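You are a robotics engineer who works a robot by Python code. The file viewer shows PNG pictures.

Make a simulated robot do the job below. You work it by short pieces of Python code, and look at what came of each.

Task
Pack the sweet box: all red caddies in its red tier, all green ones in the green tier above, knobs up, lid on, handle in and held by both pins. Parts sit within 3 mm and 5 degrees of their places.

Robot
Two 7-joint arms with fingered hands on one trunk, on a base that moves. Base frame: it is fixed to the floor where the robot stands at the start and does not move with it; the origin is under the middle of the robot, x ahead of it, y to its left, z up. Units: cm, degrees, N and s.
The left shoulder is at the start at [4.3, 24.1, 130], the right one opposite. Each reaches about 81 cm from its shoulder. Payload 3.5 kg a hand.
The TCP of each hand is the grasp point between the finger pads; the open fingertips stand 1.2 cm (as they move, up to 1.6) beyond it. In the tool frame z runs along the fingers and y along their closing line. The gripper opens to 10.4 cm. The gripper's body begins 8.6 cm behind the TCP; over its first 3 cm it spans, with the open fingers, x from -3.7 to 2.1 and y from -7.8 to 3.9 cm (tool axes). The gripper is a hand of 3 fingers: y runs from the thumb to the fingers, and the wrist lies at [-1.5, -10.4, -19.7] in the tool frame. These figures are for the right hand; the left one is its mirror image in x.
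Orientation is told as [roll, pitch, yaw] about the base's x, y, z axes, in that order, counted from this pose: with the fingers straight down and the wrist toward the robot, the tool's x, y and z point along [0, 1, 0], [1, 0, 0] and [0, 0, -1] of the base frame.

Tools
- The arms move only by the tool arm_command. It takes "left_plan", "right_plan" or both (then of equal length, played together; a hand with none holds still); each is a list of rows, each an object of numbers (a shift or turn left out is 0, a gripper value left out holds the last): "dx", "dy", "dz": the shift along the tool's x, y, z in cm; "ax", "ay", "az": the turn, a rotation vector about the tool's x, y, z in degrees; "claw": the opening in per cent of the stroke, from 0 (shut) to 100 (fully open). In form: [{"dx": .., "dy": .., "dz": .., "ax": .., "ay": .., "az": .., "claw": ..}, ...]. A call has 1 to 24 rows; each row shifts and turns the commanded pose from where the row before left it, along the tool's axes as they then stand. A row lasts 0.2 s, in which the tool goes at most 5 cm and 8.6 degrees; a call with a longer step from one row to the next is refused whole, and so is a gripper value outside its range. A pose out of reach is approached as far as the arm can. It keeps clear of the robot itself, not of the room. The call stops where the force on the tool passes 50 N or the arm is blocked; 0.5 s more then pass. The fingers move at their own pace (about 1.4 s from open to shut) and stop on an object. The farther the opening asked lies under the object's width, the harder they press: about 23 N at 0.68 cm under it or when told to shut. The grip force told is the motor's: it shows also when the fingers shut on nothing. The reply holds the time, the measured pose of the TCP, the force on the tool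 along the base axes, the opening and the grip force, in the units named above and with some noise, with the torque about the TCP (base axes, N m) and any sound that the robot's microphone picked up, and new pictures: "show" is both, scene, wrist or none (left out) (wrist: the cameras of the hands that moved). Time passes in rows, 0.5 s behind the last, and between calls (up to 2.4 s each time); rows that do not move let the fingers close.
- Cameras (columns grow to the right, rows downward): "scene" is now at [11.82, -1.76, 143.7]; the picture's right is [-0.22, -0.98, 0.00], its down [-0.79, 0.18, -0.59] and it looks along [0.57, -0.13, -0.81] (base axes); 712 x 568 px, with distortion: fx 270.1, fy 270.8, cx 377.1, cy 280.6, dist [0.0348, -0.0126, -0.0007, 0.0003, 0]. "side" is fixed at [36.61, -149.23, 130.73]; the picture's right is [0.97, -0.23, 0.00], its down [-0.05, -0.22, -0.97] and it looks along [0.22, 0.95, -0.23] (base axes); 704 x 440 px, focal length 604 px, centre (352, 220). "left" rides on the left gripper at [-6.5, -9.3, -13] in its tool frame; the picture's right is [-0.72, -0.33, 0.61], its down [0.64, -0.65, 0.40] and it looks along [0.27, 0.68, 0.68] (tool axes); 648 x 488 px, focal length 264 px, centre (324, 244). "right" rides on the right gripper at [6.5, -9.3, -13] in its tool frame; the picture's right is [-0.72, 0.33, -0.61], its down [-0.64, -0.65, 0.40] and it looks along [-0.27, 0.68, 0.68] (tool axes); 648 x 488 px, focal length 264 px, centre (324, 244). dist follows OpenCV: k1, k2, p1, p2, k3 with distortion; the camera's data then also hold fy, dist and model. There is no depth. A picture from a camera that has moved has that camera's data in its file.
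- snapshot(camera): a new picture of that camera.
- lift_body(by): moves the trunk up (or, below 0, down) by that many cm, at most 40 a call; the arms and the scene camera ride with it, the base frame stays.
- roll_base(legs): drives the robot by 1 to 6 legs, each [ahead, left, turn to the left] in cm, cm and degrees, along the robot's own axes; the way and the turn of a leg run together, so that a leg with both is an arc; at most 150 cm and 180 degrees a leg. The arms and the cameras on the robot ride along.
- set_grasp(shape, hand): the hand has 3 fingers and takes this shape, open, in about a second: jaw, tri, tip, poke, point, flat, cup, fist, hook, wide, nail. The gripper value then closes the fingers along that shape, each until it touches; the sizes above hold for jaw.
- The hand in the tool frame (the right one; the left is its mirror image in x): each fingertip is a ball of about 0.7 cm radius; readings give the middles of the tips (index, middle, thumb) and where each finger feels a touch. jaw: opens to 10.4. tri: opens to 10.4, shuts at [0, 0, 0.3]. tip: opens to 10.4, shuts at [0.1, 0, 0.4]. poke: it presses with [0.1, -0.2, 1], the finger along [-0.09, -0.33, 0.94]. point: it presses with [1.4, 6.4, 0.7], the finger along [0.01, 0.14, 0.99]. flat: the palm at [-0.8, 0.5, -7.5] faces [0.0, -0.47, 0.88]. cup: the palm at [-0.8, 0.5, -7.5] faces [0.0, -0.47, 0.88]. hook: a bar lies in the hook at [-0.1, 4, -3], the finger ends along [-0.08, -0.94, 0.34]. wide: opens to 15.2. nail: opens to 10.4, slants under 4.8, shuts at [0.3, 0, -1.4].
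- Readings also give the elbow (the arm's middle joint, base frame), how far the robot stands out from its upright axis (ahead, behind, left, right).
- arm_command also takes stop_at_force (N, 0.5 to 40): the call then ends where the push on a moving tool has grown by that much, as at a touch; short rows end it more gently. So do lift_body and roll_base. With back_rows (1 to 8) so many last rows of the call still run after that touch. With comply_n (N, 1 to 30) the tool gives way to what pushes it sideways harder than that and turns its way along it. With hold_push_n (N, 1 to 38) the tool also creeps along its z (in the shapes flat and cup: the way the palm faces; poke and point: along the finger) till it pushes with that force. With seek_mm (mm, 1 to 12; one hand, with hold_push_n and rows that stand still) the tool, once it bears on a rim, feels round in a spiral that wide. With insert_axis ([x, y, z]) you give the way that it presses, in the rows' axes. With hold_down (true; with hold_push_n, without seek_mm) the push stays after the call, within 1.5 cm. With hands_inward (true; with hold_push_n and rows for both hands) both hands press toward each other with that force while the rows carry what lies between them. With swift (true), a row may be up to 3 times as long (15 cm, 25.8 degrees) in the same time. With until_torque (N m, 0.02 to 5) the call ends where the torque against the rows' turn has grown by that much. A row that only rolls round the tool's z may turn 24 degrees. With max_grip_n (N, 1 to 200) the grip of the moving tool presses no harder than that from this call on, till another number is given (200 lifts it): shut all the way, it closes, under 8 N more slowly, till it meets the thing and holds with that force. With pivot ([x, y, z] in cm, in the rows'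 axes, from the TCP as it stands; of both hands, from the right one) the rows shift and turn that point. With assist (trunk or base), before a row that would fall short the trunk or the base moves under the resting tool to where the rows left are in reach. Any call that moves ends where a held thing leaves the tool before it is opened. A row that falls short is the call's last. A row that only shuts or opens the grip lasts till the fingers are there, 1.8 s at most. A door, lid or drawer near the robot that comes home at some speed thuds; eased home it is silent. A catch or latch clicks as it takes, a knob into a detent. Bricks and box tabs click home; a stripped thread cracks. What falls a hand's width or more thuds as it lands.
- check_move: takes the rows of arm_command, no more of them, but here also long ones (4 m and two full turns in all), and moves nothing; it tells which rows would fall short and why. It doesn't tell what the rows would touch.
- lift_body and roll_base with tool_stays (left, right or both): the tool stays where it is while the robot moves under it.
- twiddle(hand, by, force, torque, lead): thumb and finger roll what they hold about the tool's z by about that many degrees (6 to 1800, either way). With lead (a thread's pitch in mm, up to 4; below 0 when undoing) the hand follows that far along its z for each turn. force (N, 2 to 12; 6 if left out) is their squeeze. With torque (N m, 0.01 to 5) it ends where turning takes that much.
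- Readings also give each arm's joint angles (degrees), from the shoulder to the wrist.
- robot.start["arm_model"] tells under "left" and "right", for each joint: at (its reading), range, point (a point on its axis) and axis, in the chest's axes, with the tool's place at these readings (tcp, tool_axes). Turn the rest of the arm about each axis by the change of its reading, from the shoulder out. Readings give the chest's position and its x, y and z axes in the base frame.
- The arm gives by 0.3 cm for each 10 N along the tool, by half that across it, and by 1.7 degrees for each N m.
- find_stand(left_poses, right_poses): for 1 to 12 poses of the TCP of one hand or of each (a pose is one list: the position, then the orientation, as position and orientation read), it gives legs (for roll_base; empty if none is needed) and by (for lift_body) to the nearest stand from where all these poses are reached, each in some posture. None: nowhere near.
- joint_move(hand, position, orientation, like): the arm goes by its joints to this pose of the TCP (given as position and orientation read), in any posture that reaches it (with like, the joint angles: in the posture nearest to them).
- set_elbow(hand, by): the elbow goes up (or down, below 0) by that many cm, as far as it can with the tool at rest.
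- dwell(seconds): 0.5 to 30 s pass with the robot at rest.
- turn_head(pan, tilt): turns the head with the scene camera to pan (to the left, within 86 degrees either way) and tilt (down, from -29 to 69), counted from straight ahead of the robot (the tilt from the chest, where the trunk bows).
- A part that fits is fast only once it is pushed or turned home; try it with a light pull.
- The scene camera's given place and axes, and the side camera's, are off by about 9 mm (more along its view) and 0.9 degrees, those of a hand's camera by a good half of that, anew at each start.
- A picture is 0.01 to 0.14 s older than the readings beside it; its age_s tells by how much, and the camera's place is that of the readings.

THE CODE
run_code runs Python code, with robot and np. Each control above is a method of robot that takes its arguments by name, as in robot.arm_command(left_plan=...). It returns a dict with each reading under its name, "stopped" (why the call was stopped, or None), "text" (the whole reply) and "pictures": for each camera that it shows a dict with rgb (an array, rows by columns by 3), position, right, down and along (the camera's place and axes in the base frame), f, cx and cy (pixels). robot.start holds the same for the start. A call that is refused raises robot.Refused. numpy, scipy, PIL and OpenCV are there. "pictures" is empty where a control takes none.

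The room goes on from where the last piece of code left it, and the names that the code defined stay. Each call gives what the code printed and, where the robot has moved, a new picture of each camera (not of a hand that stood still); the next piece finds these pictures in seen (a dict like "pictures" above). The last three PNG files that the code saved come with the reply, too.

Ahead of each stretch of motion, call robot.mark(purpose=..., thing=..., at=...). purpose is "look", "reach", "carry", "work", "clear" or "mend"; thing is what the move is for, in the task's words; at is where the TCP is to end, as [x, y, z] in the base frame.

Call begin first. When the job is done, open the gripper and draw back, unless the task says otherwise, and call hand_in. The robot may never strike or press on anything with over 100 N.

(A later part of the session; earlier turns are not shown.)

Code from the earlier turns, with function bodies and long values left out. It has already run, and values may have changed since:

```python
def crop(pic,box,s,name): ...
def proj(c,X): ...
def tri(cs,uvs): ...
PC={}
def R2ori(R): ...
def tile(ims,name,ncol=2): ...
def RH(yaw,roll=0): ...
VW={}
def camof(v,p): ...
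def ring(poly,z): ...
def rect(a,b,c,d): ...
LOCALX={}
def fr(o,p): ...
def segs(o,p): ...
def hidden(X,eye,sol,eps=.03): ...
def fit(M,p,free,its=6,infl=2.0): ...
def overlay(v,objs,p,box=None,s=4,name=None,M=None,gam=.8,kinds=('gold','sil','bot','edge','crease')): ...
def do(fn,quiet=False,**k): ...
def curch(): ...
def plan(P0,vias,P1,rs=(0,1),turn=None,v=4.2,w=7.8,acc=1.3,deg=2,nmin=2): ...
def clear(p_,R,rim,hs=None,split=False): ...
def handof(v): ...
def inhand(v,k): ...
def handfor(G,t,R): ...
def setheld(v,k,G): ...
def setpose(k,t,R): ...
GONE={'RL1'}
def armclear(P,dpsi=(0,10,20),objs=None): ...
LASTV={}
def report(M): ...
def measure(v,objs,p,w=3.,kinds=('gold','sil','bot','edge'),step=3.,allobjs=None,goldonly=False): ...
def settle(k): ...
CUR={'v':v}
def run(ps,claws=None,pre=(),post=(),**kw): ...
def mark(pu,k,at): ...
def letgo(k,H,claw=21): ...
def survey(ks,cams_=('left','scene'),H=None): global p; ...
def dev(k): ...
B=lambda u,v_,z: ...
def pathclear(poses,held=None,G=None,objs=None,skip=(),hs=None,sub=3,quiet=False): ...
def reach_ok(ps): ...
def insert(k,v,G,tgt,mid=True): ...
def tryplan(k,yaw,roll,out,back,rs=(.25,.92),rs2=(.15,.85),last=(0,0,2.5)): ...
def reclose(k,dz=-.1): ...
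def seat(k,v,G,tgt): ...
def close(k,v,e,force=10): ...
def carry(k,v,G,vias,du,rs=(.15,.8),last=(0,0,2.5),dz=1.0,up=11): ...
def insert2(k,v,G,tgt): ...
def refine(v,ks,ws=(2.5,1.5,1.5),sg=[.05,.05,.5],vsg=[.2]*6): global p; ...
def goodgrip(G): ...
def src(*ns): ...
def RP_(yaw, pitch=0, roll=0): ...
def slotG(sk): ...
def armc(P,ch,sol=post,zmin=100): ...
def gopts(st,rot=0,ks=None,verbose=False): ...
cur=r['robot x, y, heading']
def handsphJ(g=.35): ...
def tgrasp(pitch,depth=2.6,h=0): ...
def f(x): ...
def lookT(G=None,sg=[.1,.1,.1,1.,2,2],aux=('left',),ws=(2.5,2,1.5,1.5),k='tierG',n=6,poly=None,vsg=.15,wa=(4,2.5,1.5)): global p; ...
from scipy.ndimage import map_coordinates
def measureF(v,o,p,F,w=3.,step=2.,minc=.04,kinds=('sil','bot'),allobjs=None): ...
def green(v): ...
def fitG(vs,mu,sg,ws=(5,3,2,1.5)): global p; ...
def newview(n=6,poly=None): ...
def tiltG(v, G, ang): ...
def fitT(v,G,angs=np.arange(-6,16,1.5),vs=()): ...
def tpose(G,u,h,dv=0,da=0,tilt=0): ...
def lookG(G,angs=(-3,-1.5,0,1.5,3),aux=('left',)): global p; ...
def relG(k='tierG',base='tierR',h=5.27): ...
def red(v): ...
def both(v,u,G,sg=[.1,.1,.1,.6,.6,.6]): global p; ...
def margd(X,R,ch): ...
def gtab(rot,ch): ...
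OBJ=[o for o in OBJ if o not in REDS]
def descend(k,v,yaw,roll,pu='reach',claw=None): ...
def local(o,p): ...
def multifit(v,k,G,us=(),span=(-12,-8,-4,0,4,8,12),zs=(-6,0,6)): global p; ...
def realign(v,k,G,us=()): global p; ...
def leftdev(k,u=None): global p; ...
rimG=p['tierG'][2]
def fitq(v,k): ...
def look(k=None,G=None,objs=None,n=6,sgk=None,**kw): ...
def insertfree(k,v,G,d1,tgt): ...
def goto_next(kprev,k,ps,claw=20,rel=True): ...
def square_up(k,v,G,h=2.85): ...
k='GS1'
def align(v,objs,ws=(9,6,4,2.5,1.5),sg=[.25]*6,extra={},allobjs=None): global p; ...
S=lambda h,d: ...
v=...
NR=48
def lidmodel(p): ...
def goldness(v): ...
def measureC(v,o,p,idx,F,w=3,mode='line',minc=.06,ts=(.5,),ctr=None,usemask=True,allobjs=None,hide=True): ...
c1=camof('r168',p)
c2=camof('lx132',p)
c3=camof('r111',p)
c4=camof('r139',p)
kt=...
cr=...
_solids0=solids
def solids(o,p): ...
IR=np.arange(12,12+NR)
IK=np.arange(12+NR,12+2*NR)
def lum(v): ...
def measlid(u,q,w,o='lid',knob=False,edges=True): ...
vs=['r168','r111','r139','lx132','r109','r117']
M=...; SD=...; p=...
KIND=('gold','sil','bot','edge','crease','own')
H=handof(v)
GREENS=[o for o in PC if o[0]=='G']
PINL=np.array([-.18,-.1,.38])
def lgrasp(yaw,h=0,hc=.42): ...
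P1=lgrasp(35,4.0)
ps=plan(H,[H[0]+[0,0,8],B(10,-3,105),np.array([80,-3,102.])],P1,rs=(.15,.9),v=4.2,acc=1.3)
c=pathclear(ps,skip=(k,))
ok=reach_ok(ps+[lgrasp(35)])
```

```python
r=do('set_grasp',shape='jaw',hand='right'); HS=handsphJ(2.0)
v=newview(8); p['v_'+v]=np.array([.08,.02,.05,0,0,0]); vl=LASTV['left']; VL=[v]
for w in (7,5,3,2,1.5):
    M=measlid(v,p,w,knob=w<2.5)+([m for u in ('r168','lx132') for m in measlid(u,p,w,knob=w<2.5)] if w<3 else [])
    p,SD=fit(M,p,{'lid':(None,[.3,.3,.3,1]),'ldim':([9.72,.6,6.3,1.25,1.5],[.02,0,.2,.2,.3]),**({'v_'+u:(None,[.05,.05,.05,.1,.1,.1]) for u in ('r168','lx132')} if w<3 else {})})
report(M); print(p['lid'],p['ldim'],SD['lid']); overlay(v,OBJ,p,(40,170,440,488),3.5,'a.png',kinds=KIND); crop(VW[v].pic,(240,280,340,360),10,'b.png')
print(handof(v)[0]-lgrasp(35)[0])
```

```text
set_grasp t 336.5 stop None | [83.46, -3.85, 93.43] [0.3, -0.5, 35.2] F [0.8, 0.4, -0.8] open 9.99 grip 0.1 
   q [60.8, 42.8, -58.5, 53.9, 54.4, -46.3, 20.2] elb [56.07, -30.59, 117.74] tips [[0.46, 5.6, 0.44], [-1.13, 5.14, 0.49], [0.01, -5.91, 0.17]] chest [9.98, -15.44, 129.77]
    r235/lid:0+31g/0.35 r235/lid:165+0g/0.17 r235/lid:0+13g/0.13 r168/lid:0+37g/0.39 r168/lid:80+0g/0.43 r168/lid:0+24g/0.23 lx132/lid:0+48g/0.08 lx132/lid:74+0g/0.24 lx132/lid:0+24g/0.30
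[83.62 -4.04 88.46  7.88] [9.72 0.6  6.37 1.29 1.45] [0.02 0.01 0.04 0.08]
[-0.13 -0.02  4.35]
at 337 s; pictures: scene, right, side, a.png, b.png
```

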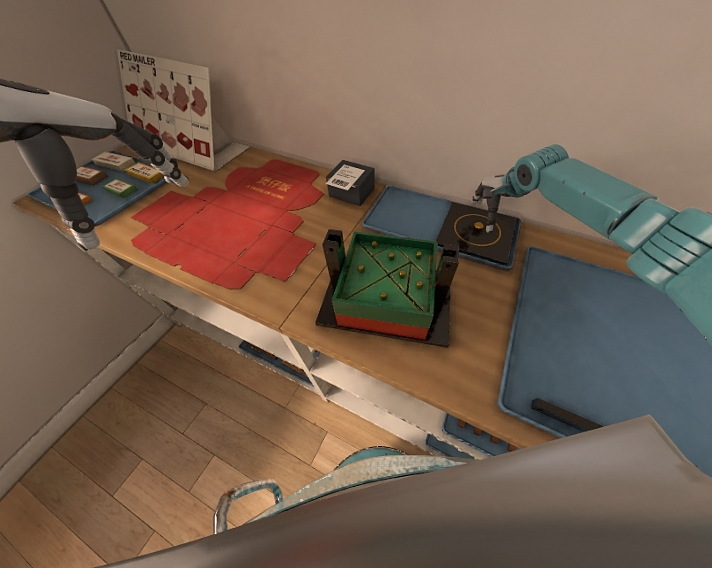

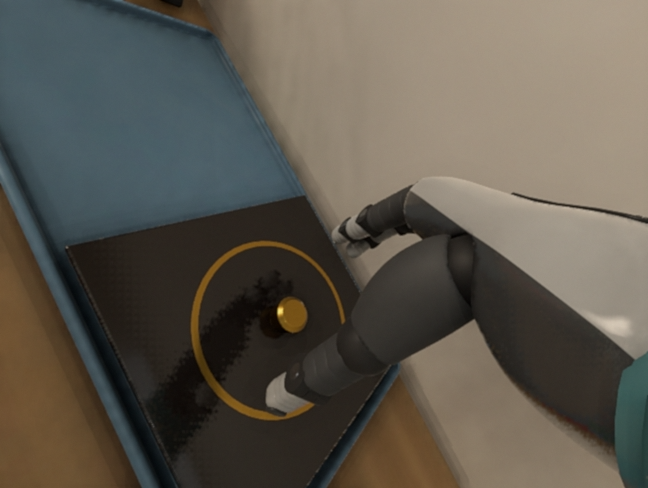

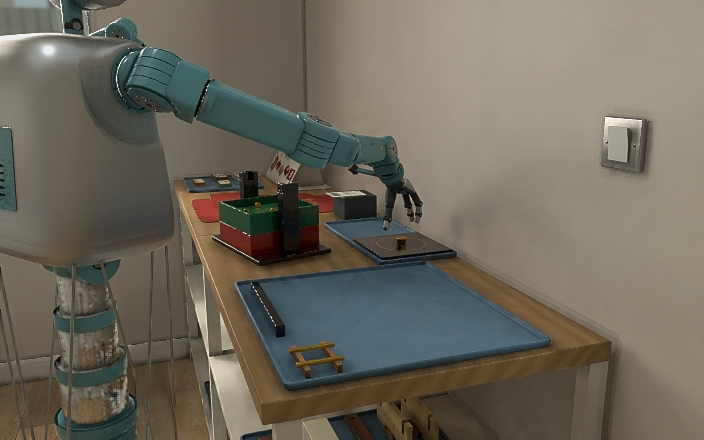

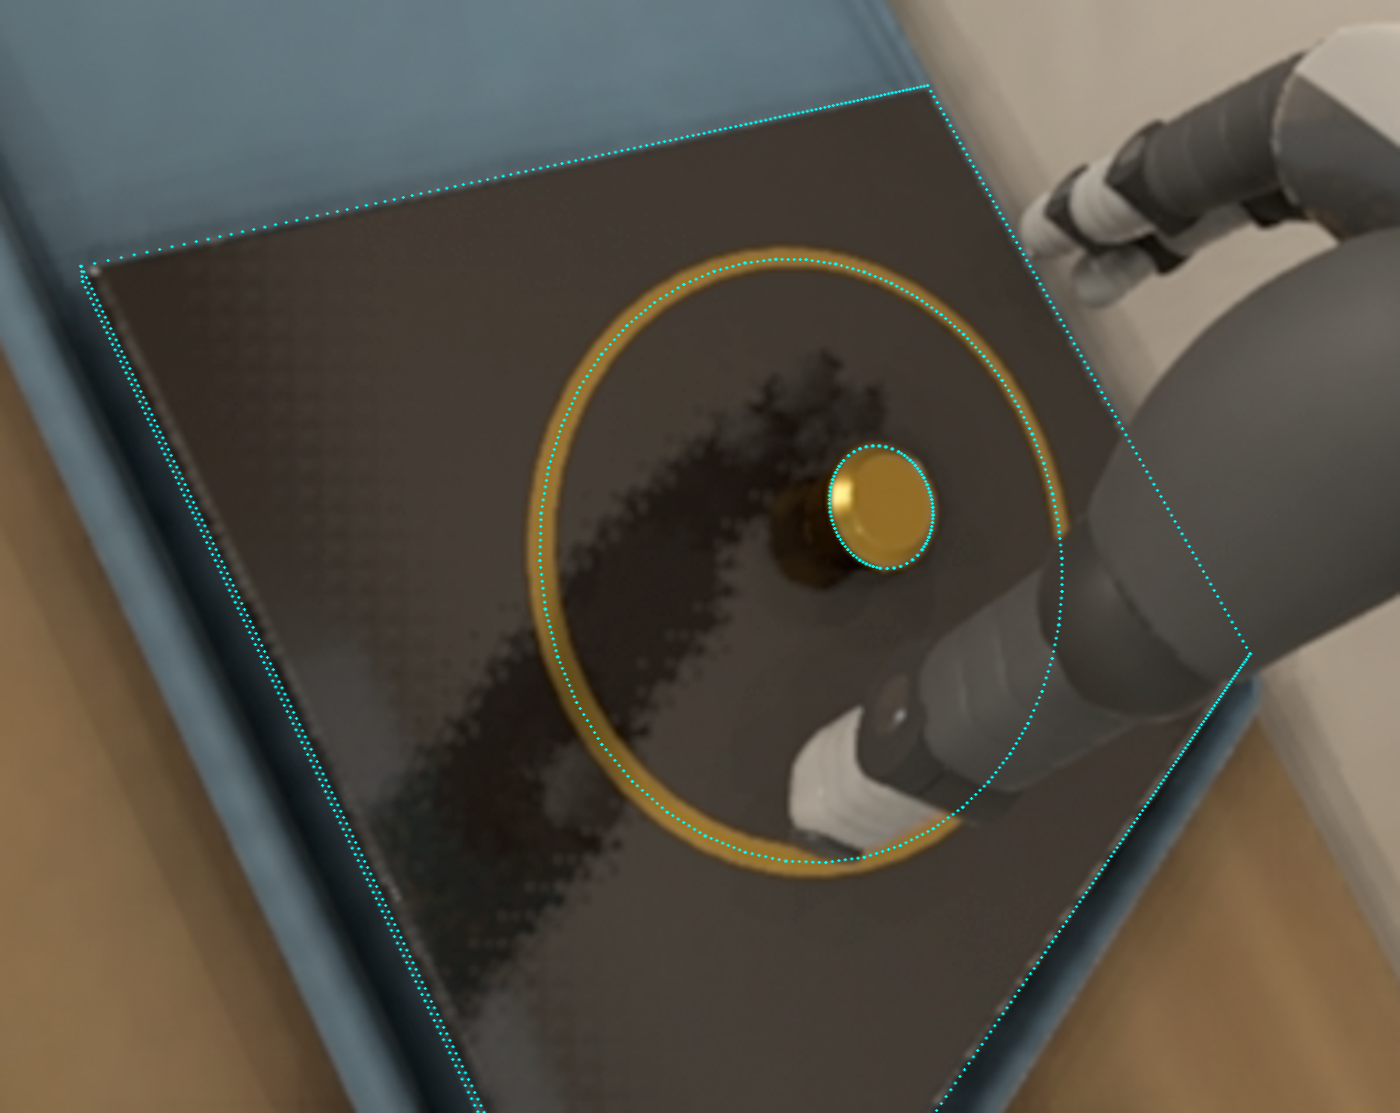

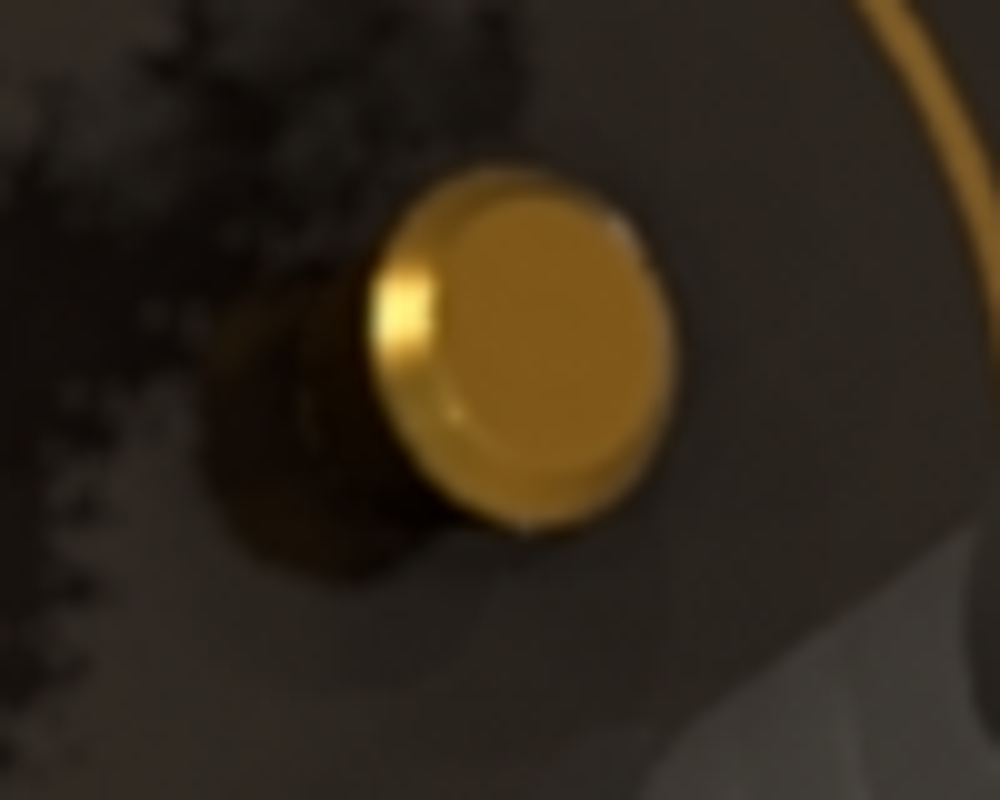

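```python
def warm(v):
    f=VW[v].pic['rgbf']; return (f[...,0]-f[...,2])/(f.sum(-1)/3+20)
TS=np.linspace(.04,.96,40)
def lidedges(u,q,w,feats,o='lid'):
    M=[]
    for i,F in feats.items(): M+=measureC(u,o,q,np.array([i]),F,w,'edge',minc=.05,ts=TS,ctr=fr(o,q)[1])
    return M
# top ring order: 0 right edge, 1 far, 2 left, 3 near
S_=segs('lid',p)[:4]; print(S_.mean(1))
for w in (5,3,2,1.5):
    M=measureC(v,'lid',p,IR,goldness(v),w)+lidedges(v,p,w,{0:warm(v),1:-lum(v),2:warm(v),3:warm(v)})
    if w<3:
        M+=measureC(v,'lid',p,IK[::2],goldness(v),2,'edge')
        for u in ('r168','lx132'): M+=measureC(u,'lid',p,IR,goldness(u),w)+lidedges(u,p,w,{1:-lum(u),2:-lum(u)})
    p,SD=fit(M,p,{'lid':(None,[.3,.3,.3,1]),'ldim':([9.72,.6,6.3,1.25,1.5],[.01,0,.2,.2,.3]),**({'v_'+u:(None,[.05,.05,.05,.1,.1,.1]) for u in ('r168','lx132')} if w<3 else {})})
report(M); print(p['lid'],p['ldim'],SD['lid']); overlay(v,OBJ,p,(40,170,440,488),3.5,'a.png',kinds=KIND)
print(handof(v)[0]-lgrasp(35)[0])
```

```text
[[ 84.95 -13.67  88.46]
 [ 93.25  -2.71  88.46]
 [ 82.29   5.59  88.46]
 [ 73.99  -5.38  88.46]]
    r235/lid:0+31g/0.81 r235/lid:0+24g/0.40 r235/lid:0+11g/0.24 r235/lid:0+40g/0.15 r235/lid:0+28g/0.26 r235/lid:0+13g/0.46 r168/lid:0+37g/0.38 r168/lid:0+35g/0.26 lx132/lid:0+48g/0.63 lx132/lid:0+40g/0.06 lx132/lid:0+38g/0.47
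[83.64 -4.1  88.44  7.89] [9.72 0.6  6.39 1.32 1.5 ] [0.01 0.01 0.02 0.06]
[-0.15  0.03  4.37]
at 337 s; pictures: a.png
```

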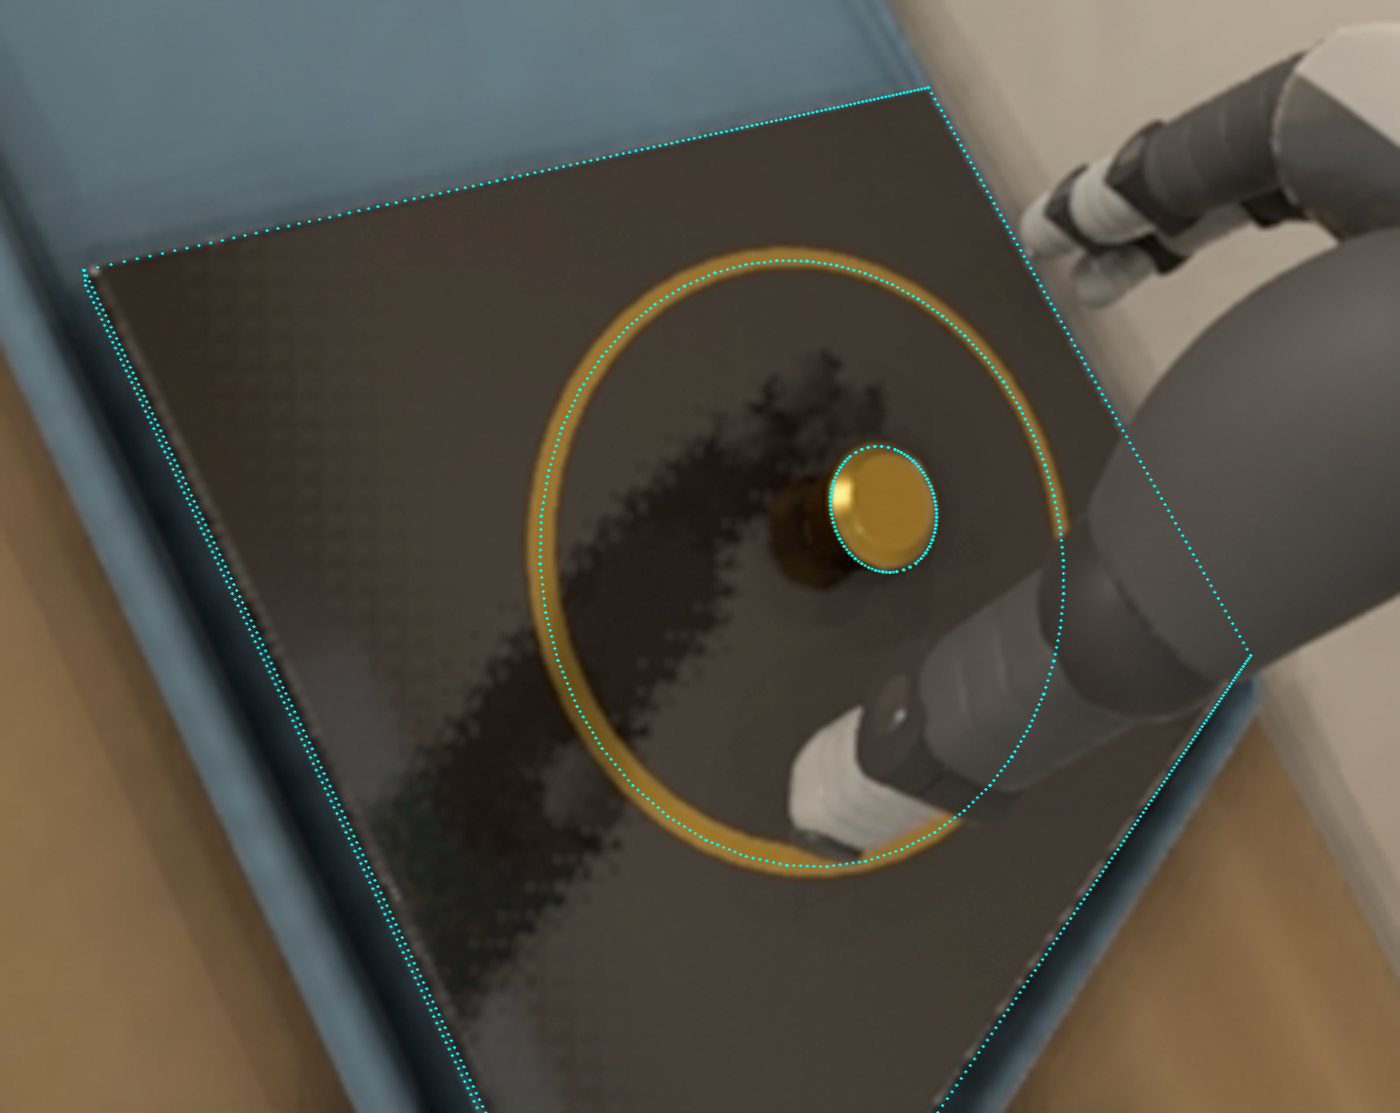

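```python
H=handof(v); P1=lgrasp(35,0,.45)
ps=plan(H,[P1[0]+[0,0,3]],(P1[0]+[0,0,.3],P1[1]),rs=(0,.5),v=.9,acc=.4)+[(P1[0]+[0,0,.12],P1[1]),P1]
r=run(ps,[40]*(len(ps)-1),stop_at_force=3)
def looklid(v,mu,sg,ws=(5,3,2,1.5),feats=None,us=()):
    global p
    for w in ws:
        M=measureC(v,'lid',p,IR,goldness(v),w)
        M+=lidedges(v,p,w,feats or {0:warm(v),1:-lum(v),2:warm(v),3:warm(v)})
        for u in us: M+=measlid(u,p,min(w,2))
        p,SD=fit(M,p,{'lid':(mu,sg)})
    report(M); print('    lid',p['lid'],'sd',SD['lid'],'in hand',inhand(v,'lid')[0]); return M
v=newview(); p['v_'+v]=np.array([.08,.02,.05,0,0,0]); VL.append(v); looklid(v,p['lid'].copy(),[.3,.3,.2,1])
H=handof(v); print('err',H[1].T@(lgrasp(35,0,.45)[0]-H[0])); overlay(v,OBJ,p,(40,140,440,488),3,'a.png',kinds=KIND)
```

```text
arm_command t 339.1 stop None | [83.56, -3.84, 89.09] [0.2, 0.0, 34.6] F [-0.3, 0.0, 1.5] open 4.06 grip 0.0 
   q [59.1, 37.4, -58.0, 43.3, 55.6, -40.4, 15.4] elb [55.3, -28.05, 116.61] tips [[0.67, 2.84, 0.38], [-1.11, 2.8, 0.4], [0.09, -2.9, 0.31]] chest [9.97, -15.44, 129.77]
   > right_touch: [[1.02, 2.85, 1.22], [-0.65, 2.69, 1.16], [0.32, -3.23, 1.17]]
   > right joints allow a turn about the tool's z of: [50.0, 0.0]
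    r236/lid:0+31g/1.06 r236/lid:0+26g/0.24 r236/lid:0+10g/0.26 r236/lid:0+40g/0.16 r236/lid:0+26g/0.33
    lid [83.75 -4.08 88.25  7.93] sd [0.01 0.01 0.01 0.05] in hand [-0.26 -0.13  0.79]
err [-0.07 -0.03 -0.04]
at 339 s; pictures: scene, right, side, a.png
```

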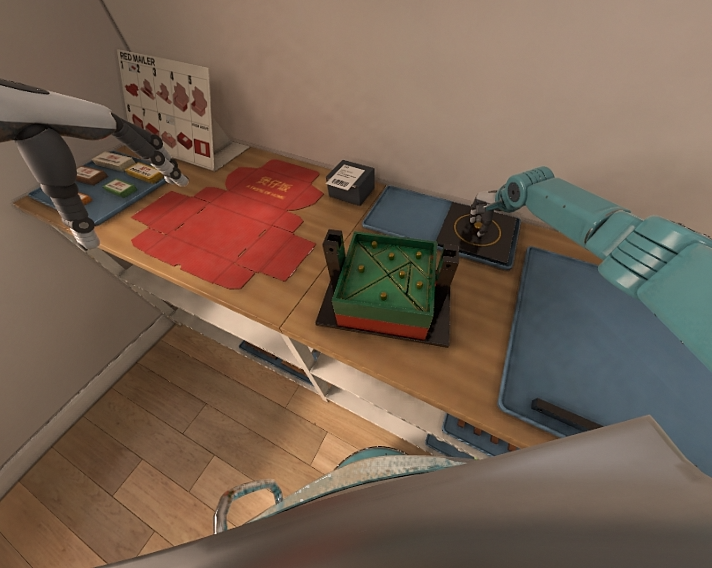

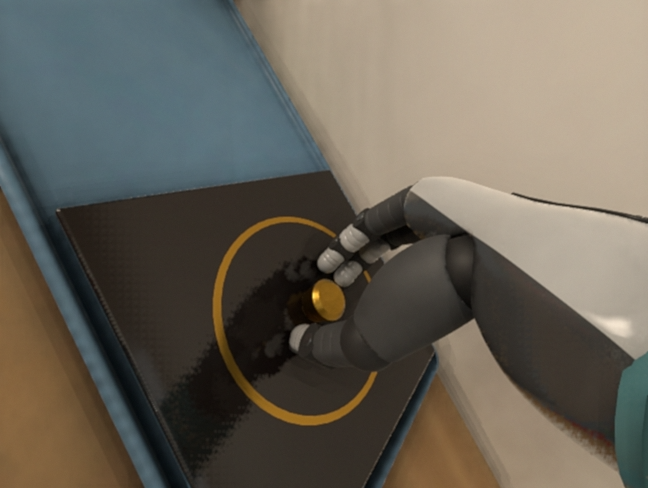

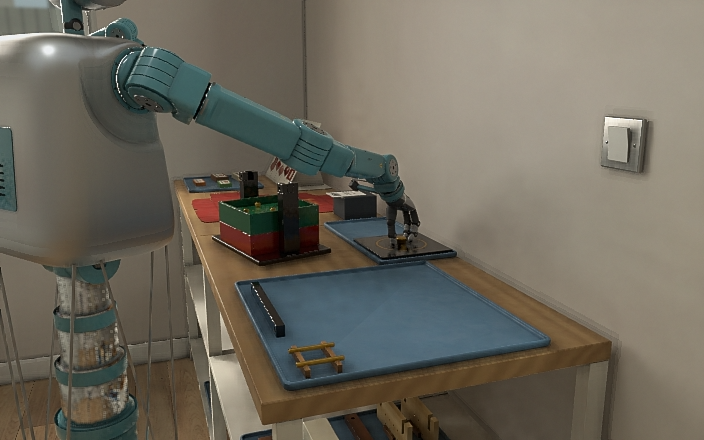

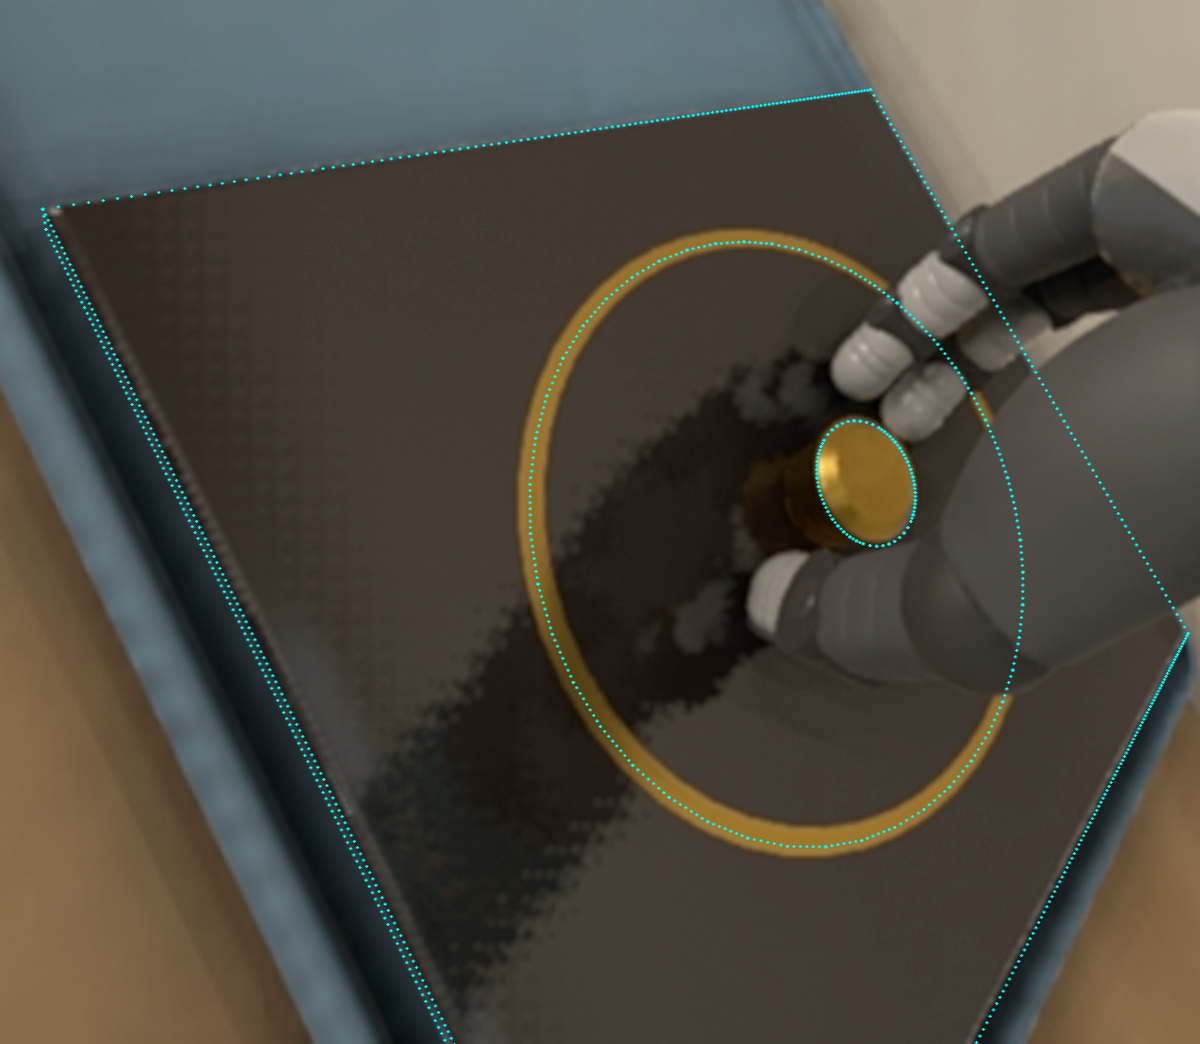

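```python
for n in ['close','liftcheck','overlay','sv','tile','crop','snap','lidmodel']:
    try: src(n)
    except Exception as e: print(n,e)
print(type(cur), CUR if not isinstance(CUR,dict) else CUR.keys())
overlay(v,OBJ,p,None,2,'a.png',kinds=KIND) if False else None
```

```text
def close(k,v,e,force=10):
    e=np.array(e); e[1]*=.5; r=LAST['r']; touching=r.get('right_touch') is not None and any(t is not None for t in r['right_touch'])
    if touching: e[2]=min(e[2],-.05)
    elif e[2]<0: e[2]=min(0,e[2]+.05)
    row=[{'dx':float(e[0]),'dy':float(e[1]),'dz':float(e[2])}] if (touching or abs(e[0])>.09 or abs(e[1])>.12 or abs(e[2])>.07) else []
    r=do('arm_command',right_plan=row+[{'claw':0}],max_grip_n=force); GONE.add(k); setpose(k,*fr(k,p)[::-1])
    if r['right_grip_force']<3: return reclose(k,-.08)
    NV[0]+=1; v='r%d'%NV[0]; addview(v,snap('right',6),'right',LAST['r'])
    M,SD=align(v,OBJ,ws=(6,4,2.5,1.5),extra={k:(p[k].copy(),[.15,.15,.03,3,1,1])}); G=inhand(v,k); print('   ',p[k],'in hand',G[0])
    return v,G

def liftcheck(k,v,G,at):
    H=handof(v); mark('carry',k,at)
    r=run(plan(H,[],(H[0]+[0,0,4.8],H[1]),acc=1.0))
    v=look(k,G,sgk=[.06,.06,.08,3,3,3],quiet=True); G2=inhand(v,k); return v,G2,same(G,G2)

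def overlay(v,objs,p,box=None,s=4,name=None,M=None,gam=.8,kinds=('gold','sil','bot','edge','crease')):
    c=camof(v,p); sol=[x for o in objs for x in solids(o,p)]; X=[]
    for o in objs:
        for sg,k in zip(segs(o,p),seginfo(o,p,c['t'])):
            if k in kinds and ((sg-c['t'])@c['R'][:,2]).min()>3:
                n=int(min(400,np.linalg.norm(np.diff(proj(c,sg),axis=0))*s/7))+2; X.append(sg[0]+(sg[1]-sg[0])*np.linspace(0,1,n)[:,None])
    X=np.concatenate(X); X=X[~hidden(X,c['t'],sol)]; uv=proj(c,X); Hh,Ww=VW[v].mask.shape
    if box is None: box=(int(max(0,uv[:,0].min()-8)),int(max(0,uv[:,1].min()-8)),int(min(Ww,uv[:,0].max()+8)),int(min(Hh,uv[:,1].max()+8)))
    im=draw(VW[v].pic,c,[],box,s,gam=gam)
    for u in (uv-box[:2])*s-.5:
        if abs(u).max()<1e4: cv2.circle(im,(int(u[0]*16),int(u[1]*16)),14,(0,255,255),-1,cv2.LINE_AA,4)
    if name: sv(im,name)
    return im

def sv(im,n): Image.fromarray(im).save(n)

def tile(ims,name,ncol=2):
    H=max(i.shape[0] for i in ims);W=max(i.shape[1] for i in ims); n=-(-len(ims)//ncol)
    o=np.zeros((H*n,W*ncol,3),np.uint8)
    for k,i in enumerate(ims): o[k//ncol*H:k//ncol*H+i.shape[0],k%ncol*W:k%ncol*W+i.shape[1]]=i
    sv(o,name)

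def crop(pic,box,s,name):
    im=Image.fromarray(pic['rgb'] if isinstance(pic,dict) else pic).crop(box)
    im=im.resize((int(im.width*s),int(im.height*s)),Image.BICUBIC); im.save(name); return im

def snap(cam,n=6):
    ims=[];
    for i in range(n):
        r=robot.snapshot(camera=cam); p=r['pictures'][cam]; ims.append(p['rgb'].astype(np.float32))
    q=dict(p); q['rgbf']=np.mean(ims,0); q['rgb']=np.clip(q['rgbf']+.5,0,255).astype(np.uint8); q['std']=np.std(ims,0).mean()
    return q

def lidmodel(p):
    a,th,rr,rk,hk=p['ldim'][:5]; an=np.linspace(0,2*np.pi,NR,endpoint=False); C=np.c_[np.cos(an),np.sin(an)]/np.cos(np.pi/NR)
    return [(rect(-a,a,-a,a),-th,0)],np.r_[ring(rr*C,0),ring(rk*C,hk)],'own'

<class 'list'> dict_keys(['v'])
at 339 s; pictures: none, as the robot has not moved
```

```python
H=handof(v); print(H[0],R2ori(H[1]))
mark('reach','lid',H[0]+[0,0,.11])
r=do('arm_command',right_plan=[{'dz':-.11},{'claw':0}],max_grip_n=16)
v=newview(); 
im=overlay(v,['lid'],p,(0,0,648,488),2,'a.png',kinds=KIND)
```

```text
[83.71 -3.79 89.04] [ 0.29 -0.1  34.75]
arm_command t 340.0 stop None | [83.53, -3.85, 89.13] [0.2, 0.1, 34.6] F [-0.5, -0.5, 1.3] open 2.23 grip 0.0 
   q [59.1, 37.5, -58.0, 43.6, 55.5, -40.5, 15.5] elb [55.21, -28.05, 116.44] tips [[0.59, 1.71, 0.35], [-1.04, 1.87, 0.45], [-0.03, -2.15, 0.28]] chest [9.98, -15.44, 129.77]
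   > right_touch: [-, -, [0.42, -2.46, 1.32]]
   > right joints allow a turn about the tool's z of: [50.0, -10.0]
at 340 s; pictures: scene, right, side, a.png
```

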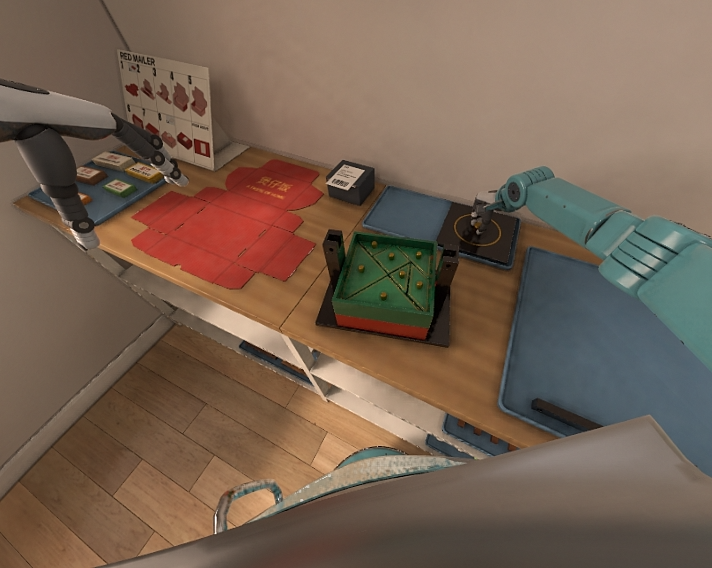

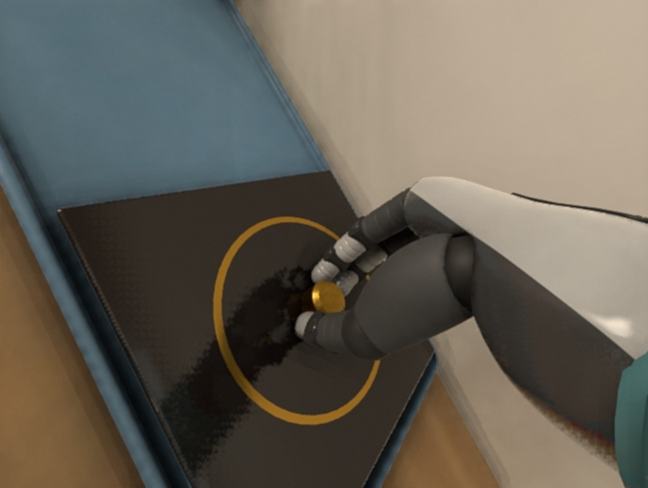

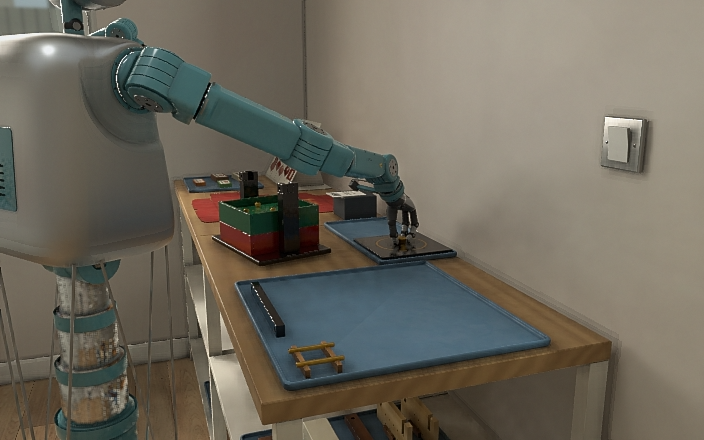

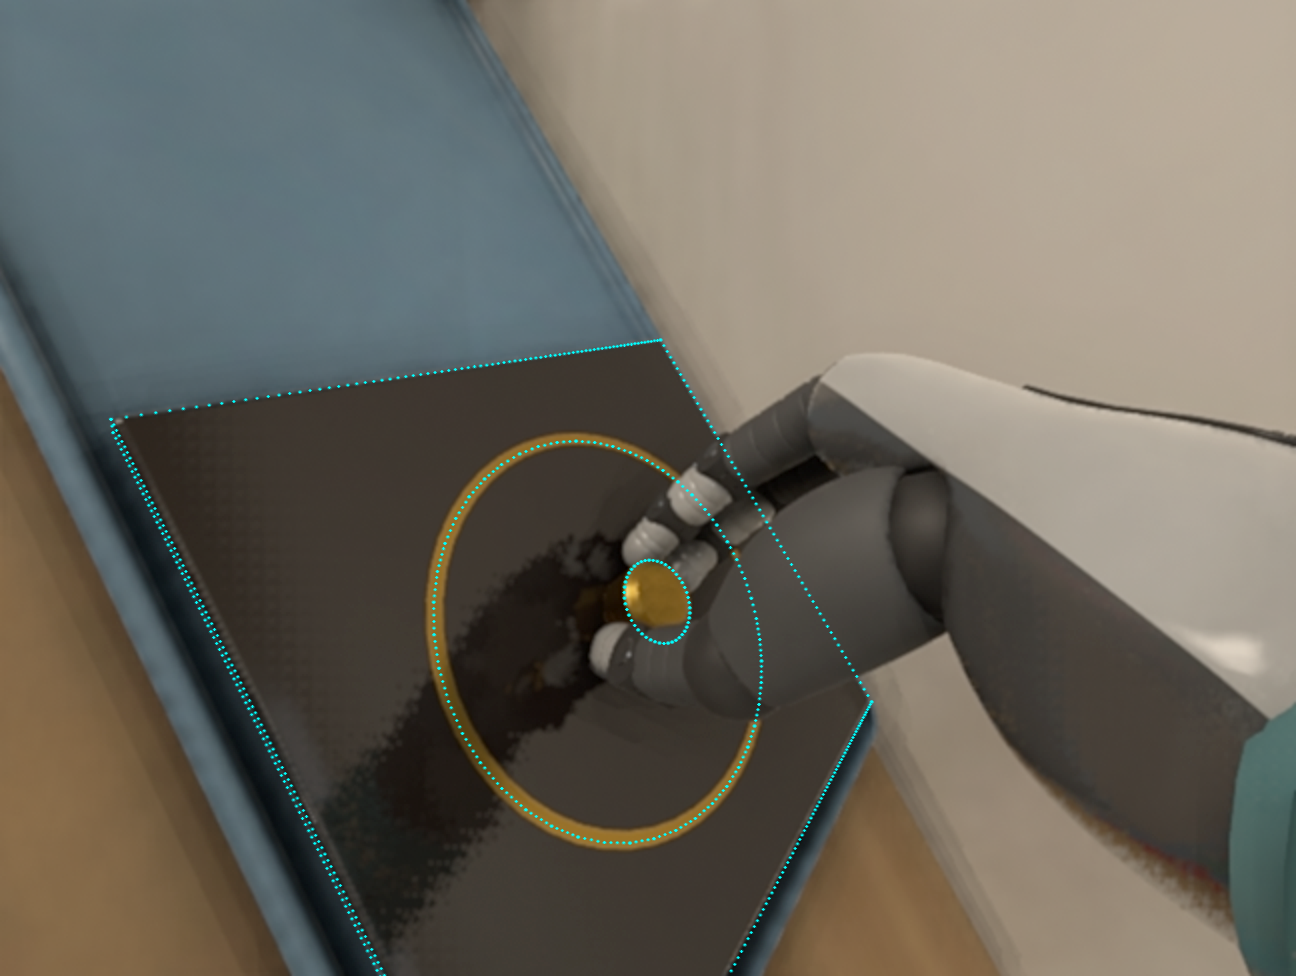

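```python
r=do('arm_command',right_plan=[{'dz':-.1},{'claw':0}],max_grip_n=16)
v=newview(); 
im=overlay(v,['lid'],p,(250,200,420,380),6,'a.png',kinds=KIND)
```

```text
arm_command t 340.9 stop None | [83.58, -3.8, 89.01] [0.2, 0.0, 34.6] F [-0.1, 0.8, -2.3] open 1.47 grip 16.1 
   q [59.0, 37.6, -58.0, 43.9, 55.4, -40.6, 15.8] elb [54.71, -28.21, 116.59] tips [[0.55, 1.25, 0.44], [-1.12, 1.52, 0.41], [0.03, -1.66, 0.27]] chest [10.0, -15.43, 129.77]
   > right_touch: [[0.47, 0.86, 0.54], [-0.96, 1.07, 0.33], [-0.08, -1.2, 0.29]]
   > right joints allow a turn about the tool's z of: [50.0, -10.0]
at 341 s; pictures: scene, right, side, a.png
```

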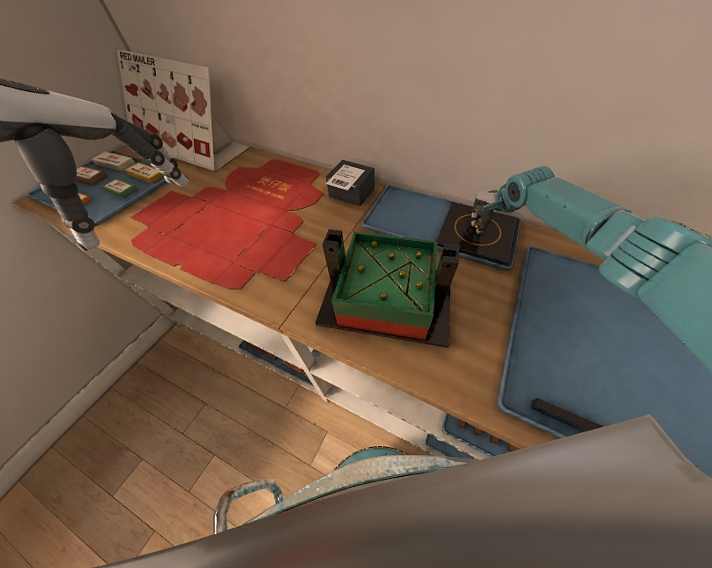

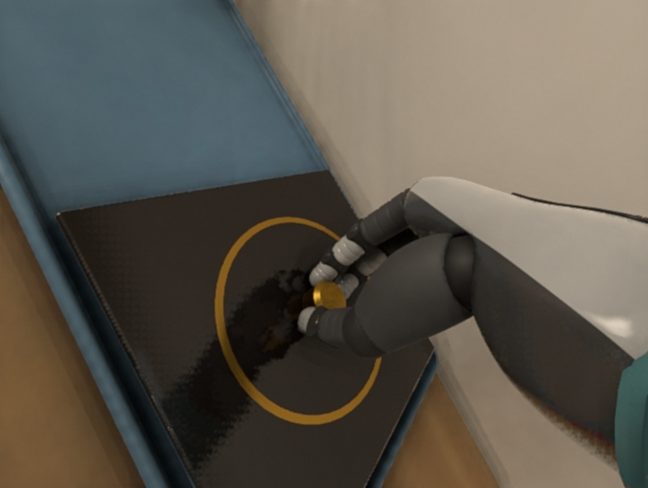

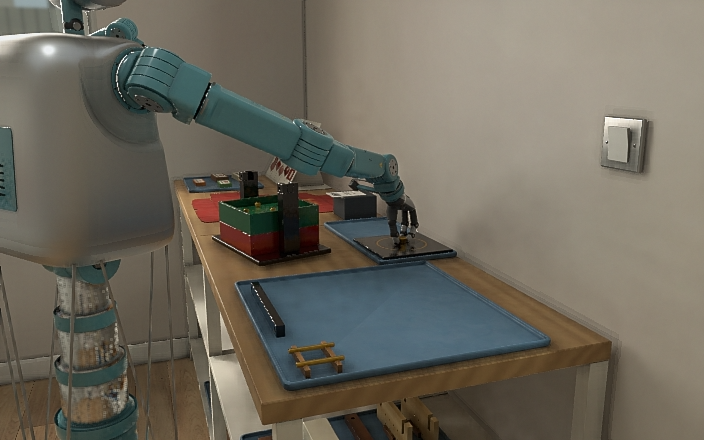

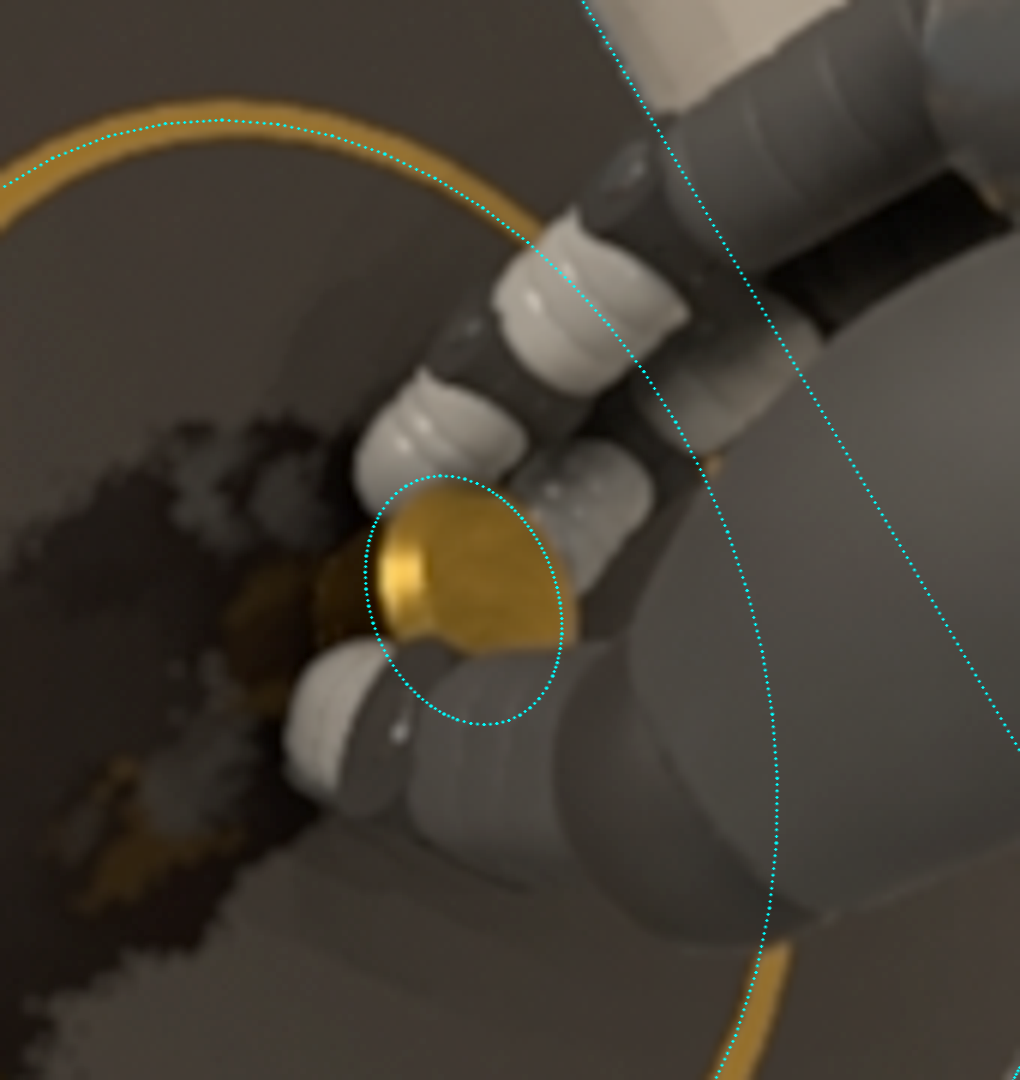

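```python
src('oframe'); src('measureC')
p['lid@0']=p['lid'].copy()
GONE.add('lid'); setpose('lid',*fr('lid',p)[::-1]); print(p['lid'])
M=looklid(v,p['lid'].copy(),[.3,.3,.3,3,3,3],ws=(5,3,2,1.5))
G=inhand(v,'lid'); print(G[0],R2ori(fr('lid',p)[0]) if False else '')
im=overlay(v,['lid'],p,(0,130,500,488),2.5,'a.png',kinds=KIND)
```

```text
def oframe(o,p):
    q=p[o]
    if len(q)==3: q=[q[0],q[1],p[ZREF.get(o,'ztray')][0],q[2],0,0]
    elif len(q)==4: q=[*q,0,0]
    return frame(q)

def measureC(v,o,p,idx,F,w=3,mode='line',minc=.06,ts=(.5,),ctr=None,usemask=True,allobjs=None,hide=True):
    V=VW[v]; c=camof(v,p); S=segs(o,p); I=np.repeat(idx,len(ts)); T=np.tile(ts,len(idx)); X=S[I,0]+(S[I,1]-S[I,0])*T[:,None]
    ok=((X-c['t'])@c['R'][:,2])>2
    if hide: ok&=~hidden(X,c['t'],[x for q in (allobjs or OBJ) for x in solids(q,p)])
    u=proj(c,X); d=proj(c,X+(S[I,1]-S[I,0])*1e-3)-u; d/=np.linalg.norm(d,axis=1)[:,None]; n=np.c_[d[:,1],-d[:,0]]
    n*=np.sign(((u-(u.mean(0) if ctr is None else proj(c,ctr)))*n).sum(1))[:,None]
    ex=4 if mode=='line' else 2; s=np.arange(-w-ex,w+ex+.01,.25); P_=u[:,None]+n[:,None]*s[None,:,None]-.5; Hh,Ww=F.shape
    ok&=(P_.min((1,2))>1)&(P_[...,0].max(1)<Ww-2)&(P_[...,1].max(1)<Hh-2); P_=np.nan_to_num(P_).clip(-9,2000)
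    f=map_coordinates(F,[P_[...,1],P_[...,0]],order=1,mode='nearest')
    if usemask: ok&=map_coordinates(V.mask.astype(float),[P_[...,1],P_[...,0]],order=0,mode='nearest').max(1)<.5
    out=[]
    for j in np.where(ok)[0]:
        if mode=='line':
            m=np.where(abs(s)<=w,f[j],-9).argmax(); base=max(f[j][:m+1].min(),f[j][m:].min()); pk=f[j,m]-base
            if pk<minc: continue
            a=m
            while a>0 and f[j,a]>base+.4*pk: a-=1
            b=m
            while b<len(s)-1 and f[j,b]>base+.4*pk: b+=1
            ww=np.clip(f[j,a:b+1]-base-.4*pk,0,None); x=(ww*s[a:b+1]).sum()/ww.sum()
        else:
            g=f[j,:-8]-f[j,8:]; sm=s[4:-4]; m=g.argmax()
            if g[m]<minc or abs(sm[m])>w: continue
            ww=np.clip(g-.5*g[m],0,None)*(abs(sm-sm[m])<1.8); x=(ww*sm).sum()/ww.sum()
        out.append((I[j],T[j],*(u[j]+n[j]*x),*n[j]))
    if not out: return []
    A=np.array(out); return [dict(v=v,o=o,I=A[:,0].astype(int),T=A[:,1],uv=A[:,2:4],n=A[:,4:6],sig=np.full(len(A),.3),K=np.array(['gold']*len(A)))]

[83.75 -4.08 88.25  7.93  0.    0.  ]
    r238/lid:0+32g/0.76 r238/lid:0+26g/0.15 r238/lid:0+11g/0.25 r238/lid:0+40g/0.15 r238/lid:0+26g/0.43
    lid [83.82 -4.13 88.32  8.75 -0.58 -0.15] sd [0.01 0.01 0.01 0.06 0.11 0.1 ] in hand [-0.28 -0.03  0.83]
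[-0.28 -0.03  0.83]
at 341 s; pictures: a.png
```

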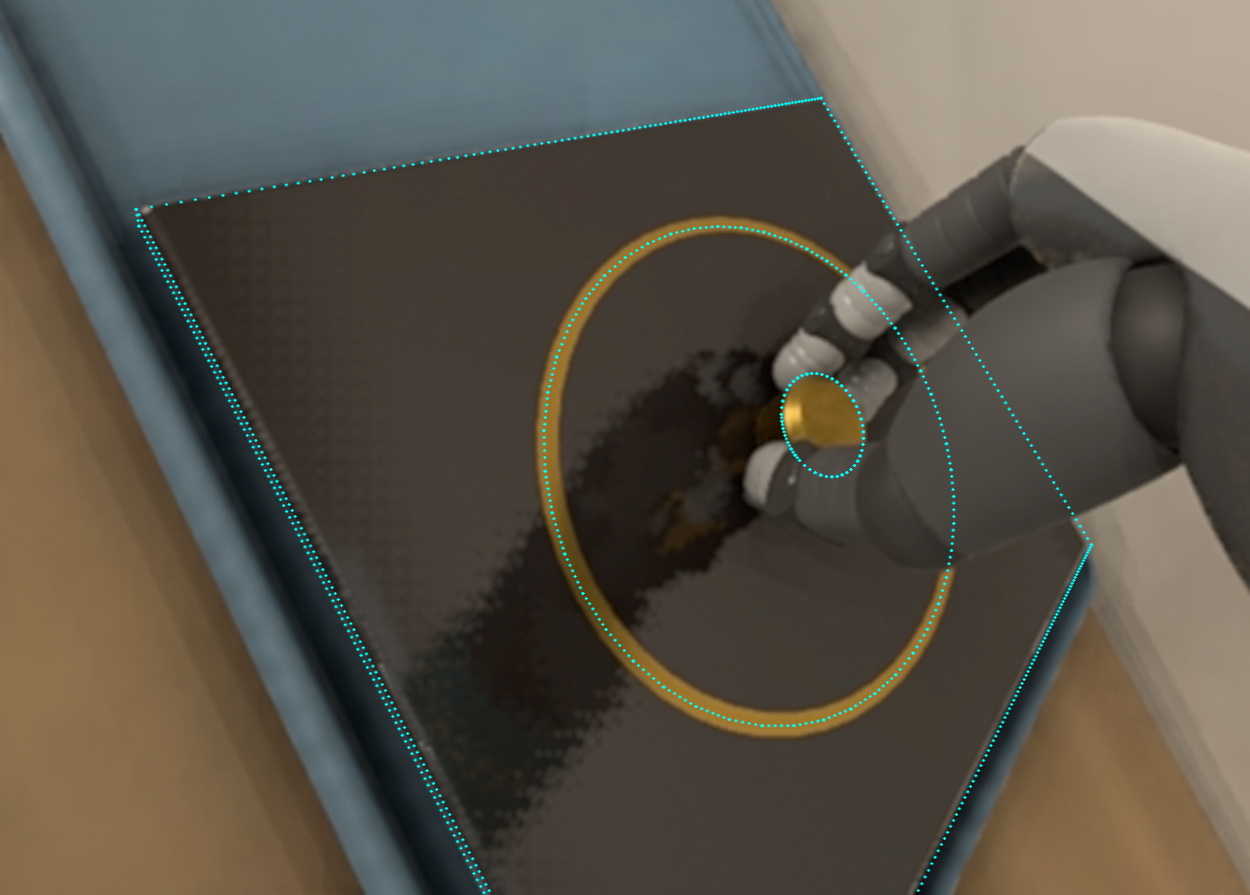

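```python
H=handof(v); G0lid=G
Rg,tg=fr('tierG',p); print(tg,p['tierG'])
Hs=handfor(G,tg+[0,0,.6],Rg); print(Hs[0],R2ori(Hs[1]))
P1_=(H[0]+[-.8,.2,6.5],H[1])
ps=plan(H,[H[0]+[0,0,3]],P1_,acc=.9); print(len(ps), reach_ok(ps) if True else '')
mark('carry','lid',Hs[0])
r=run(ps)
v=newview(); setheld(v,'lid',G)
im=overlay(v,['lid'],p,(0,100,500,488),2.5,'a.png',kinds=KIND)
```

```text
[50.4   6.87 98.66] [50.4   6.87 98.66 21.39]
[ 50.23   7.07 100.09] [ 0.81 -0.3  47.41]
7 True
arm_command t 342.4 stop None | [82.73, -3.69, 95.76] [0.2, 0.0, 34.6] F [-0.3, 0.2, -2.4] open 1.37 grip 15.6 
   q [63.0, 45.4, -60.2, 59.9, 54.1, -50.4, 24.6] elb [56.67, -31.59, 119.19] tips [[0.55, 1.25, 0.44], [-1.24, 1.51, 0.34], [0.03, -1.66, 0.27]] chest [10.2, -15.26, 129.64]
   > right_touch: [[0.43, 0.97, 0.33], [-0.93, 1.12, 0.39], [-0.1, -1.23, 0.31]]
   > right joints allow a turn about the tool's z of: [70.0, -40.0]
at 342 s; pictures: scene, right, side, a.png
```

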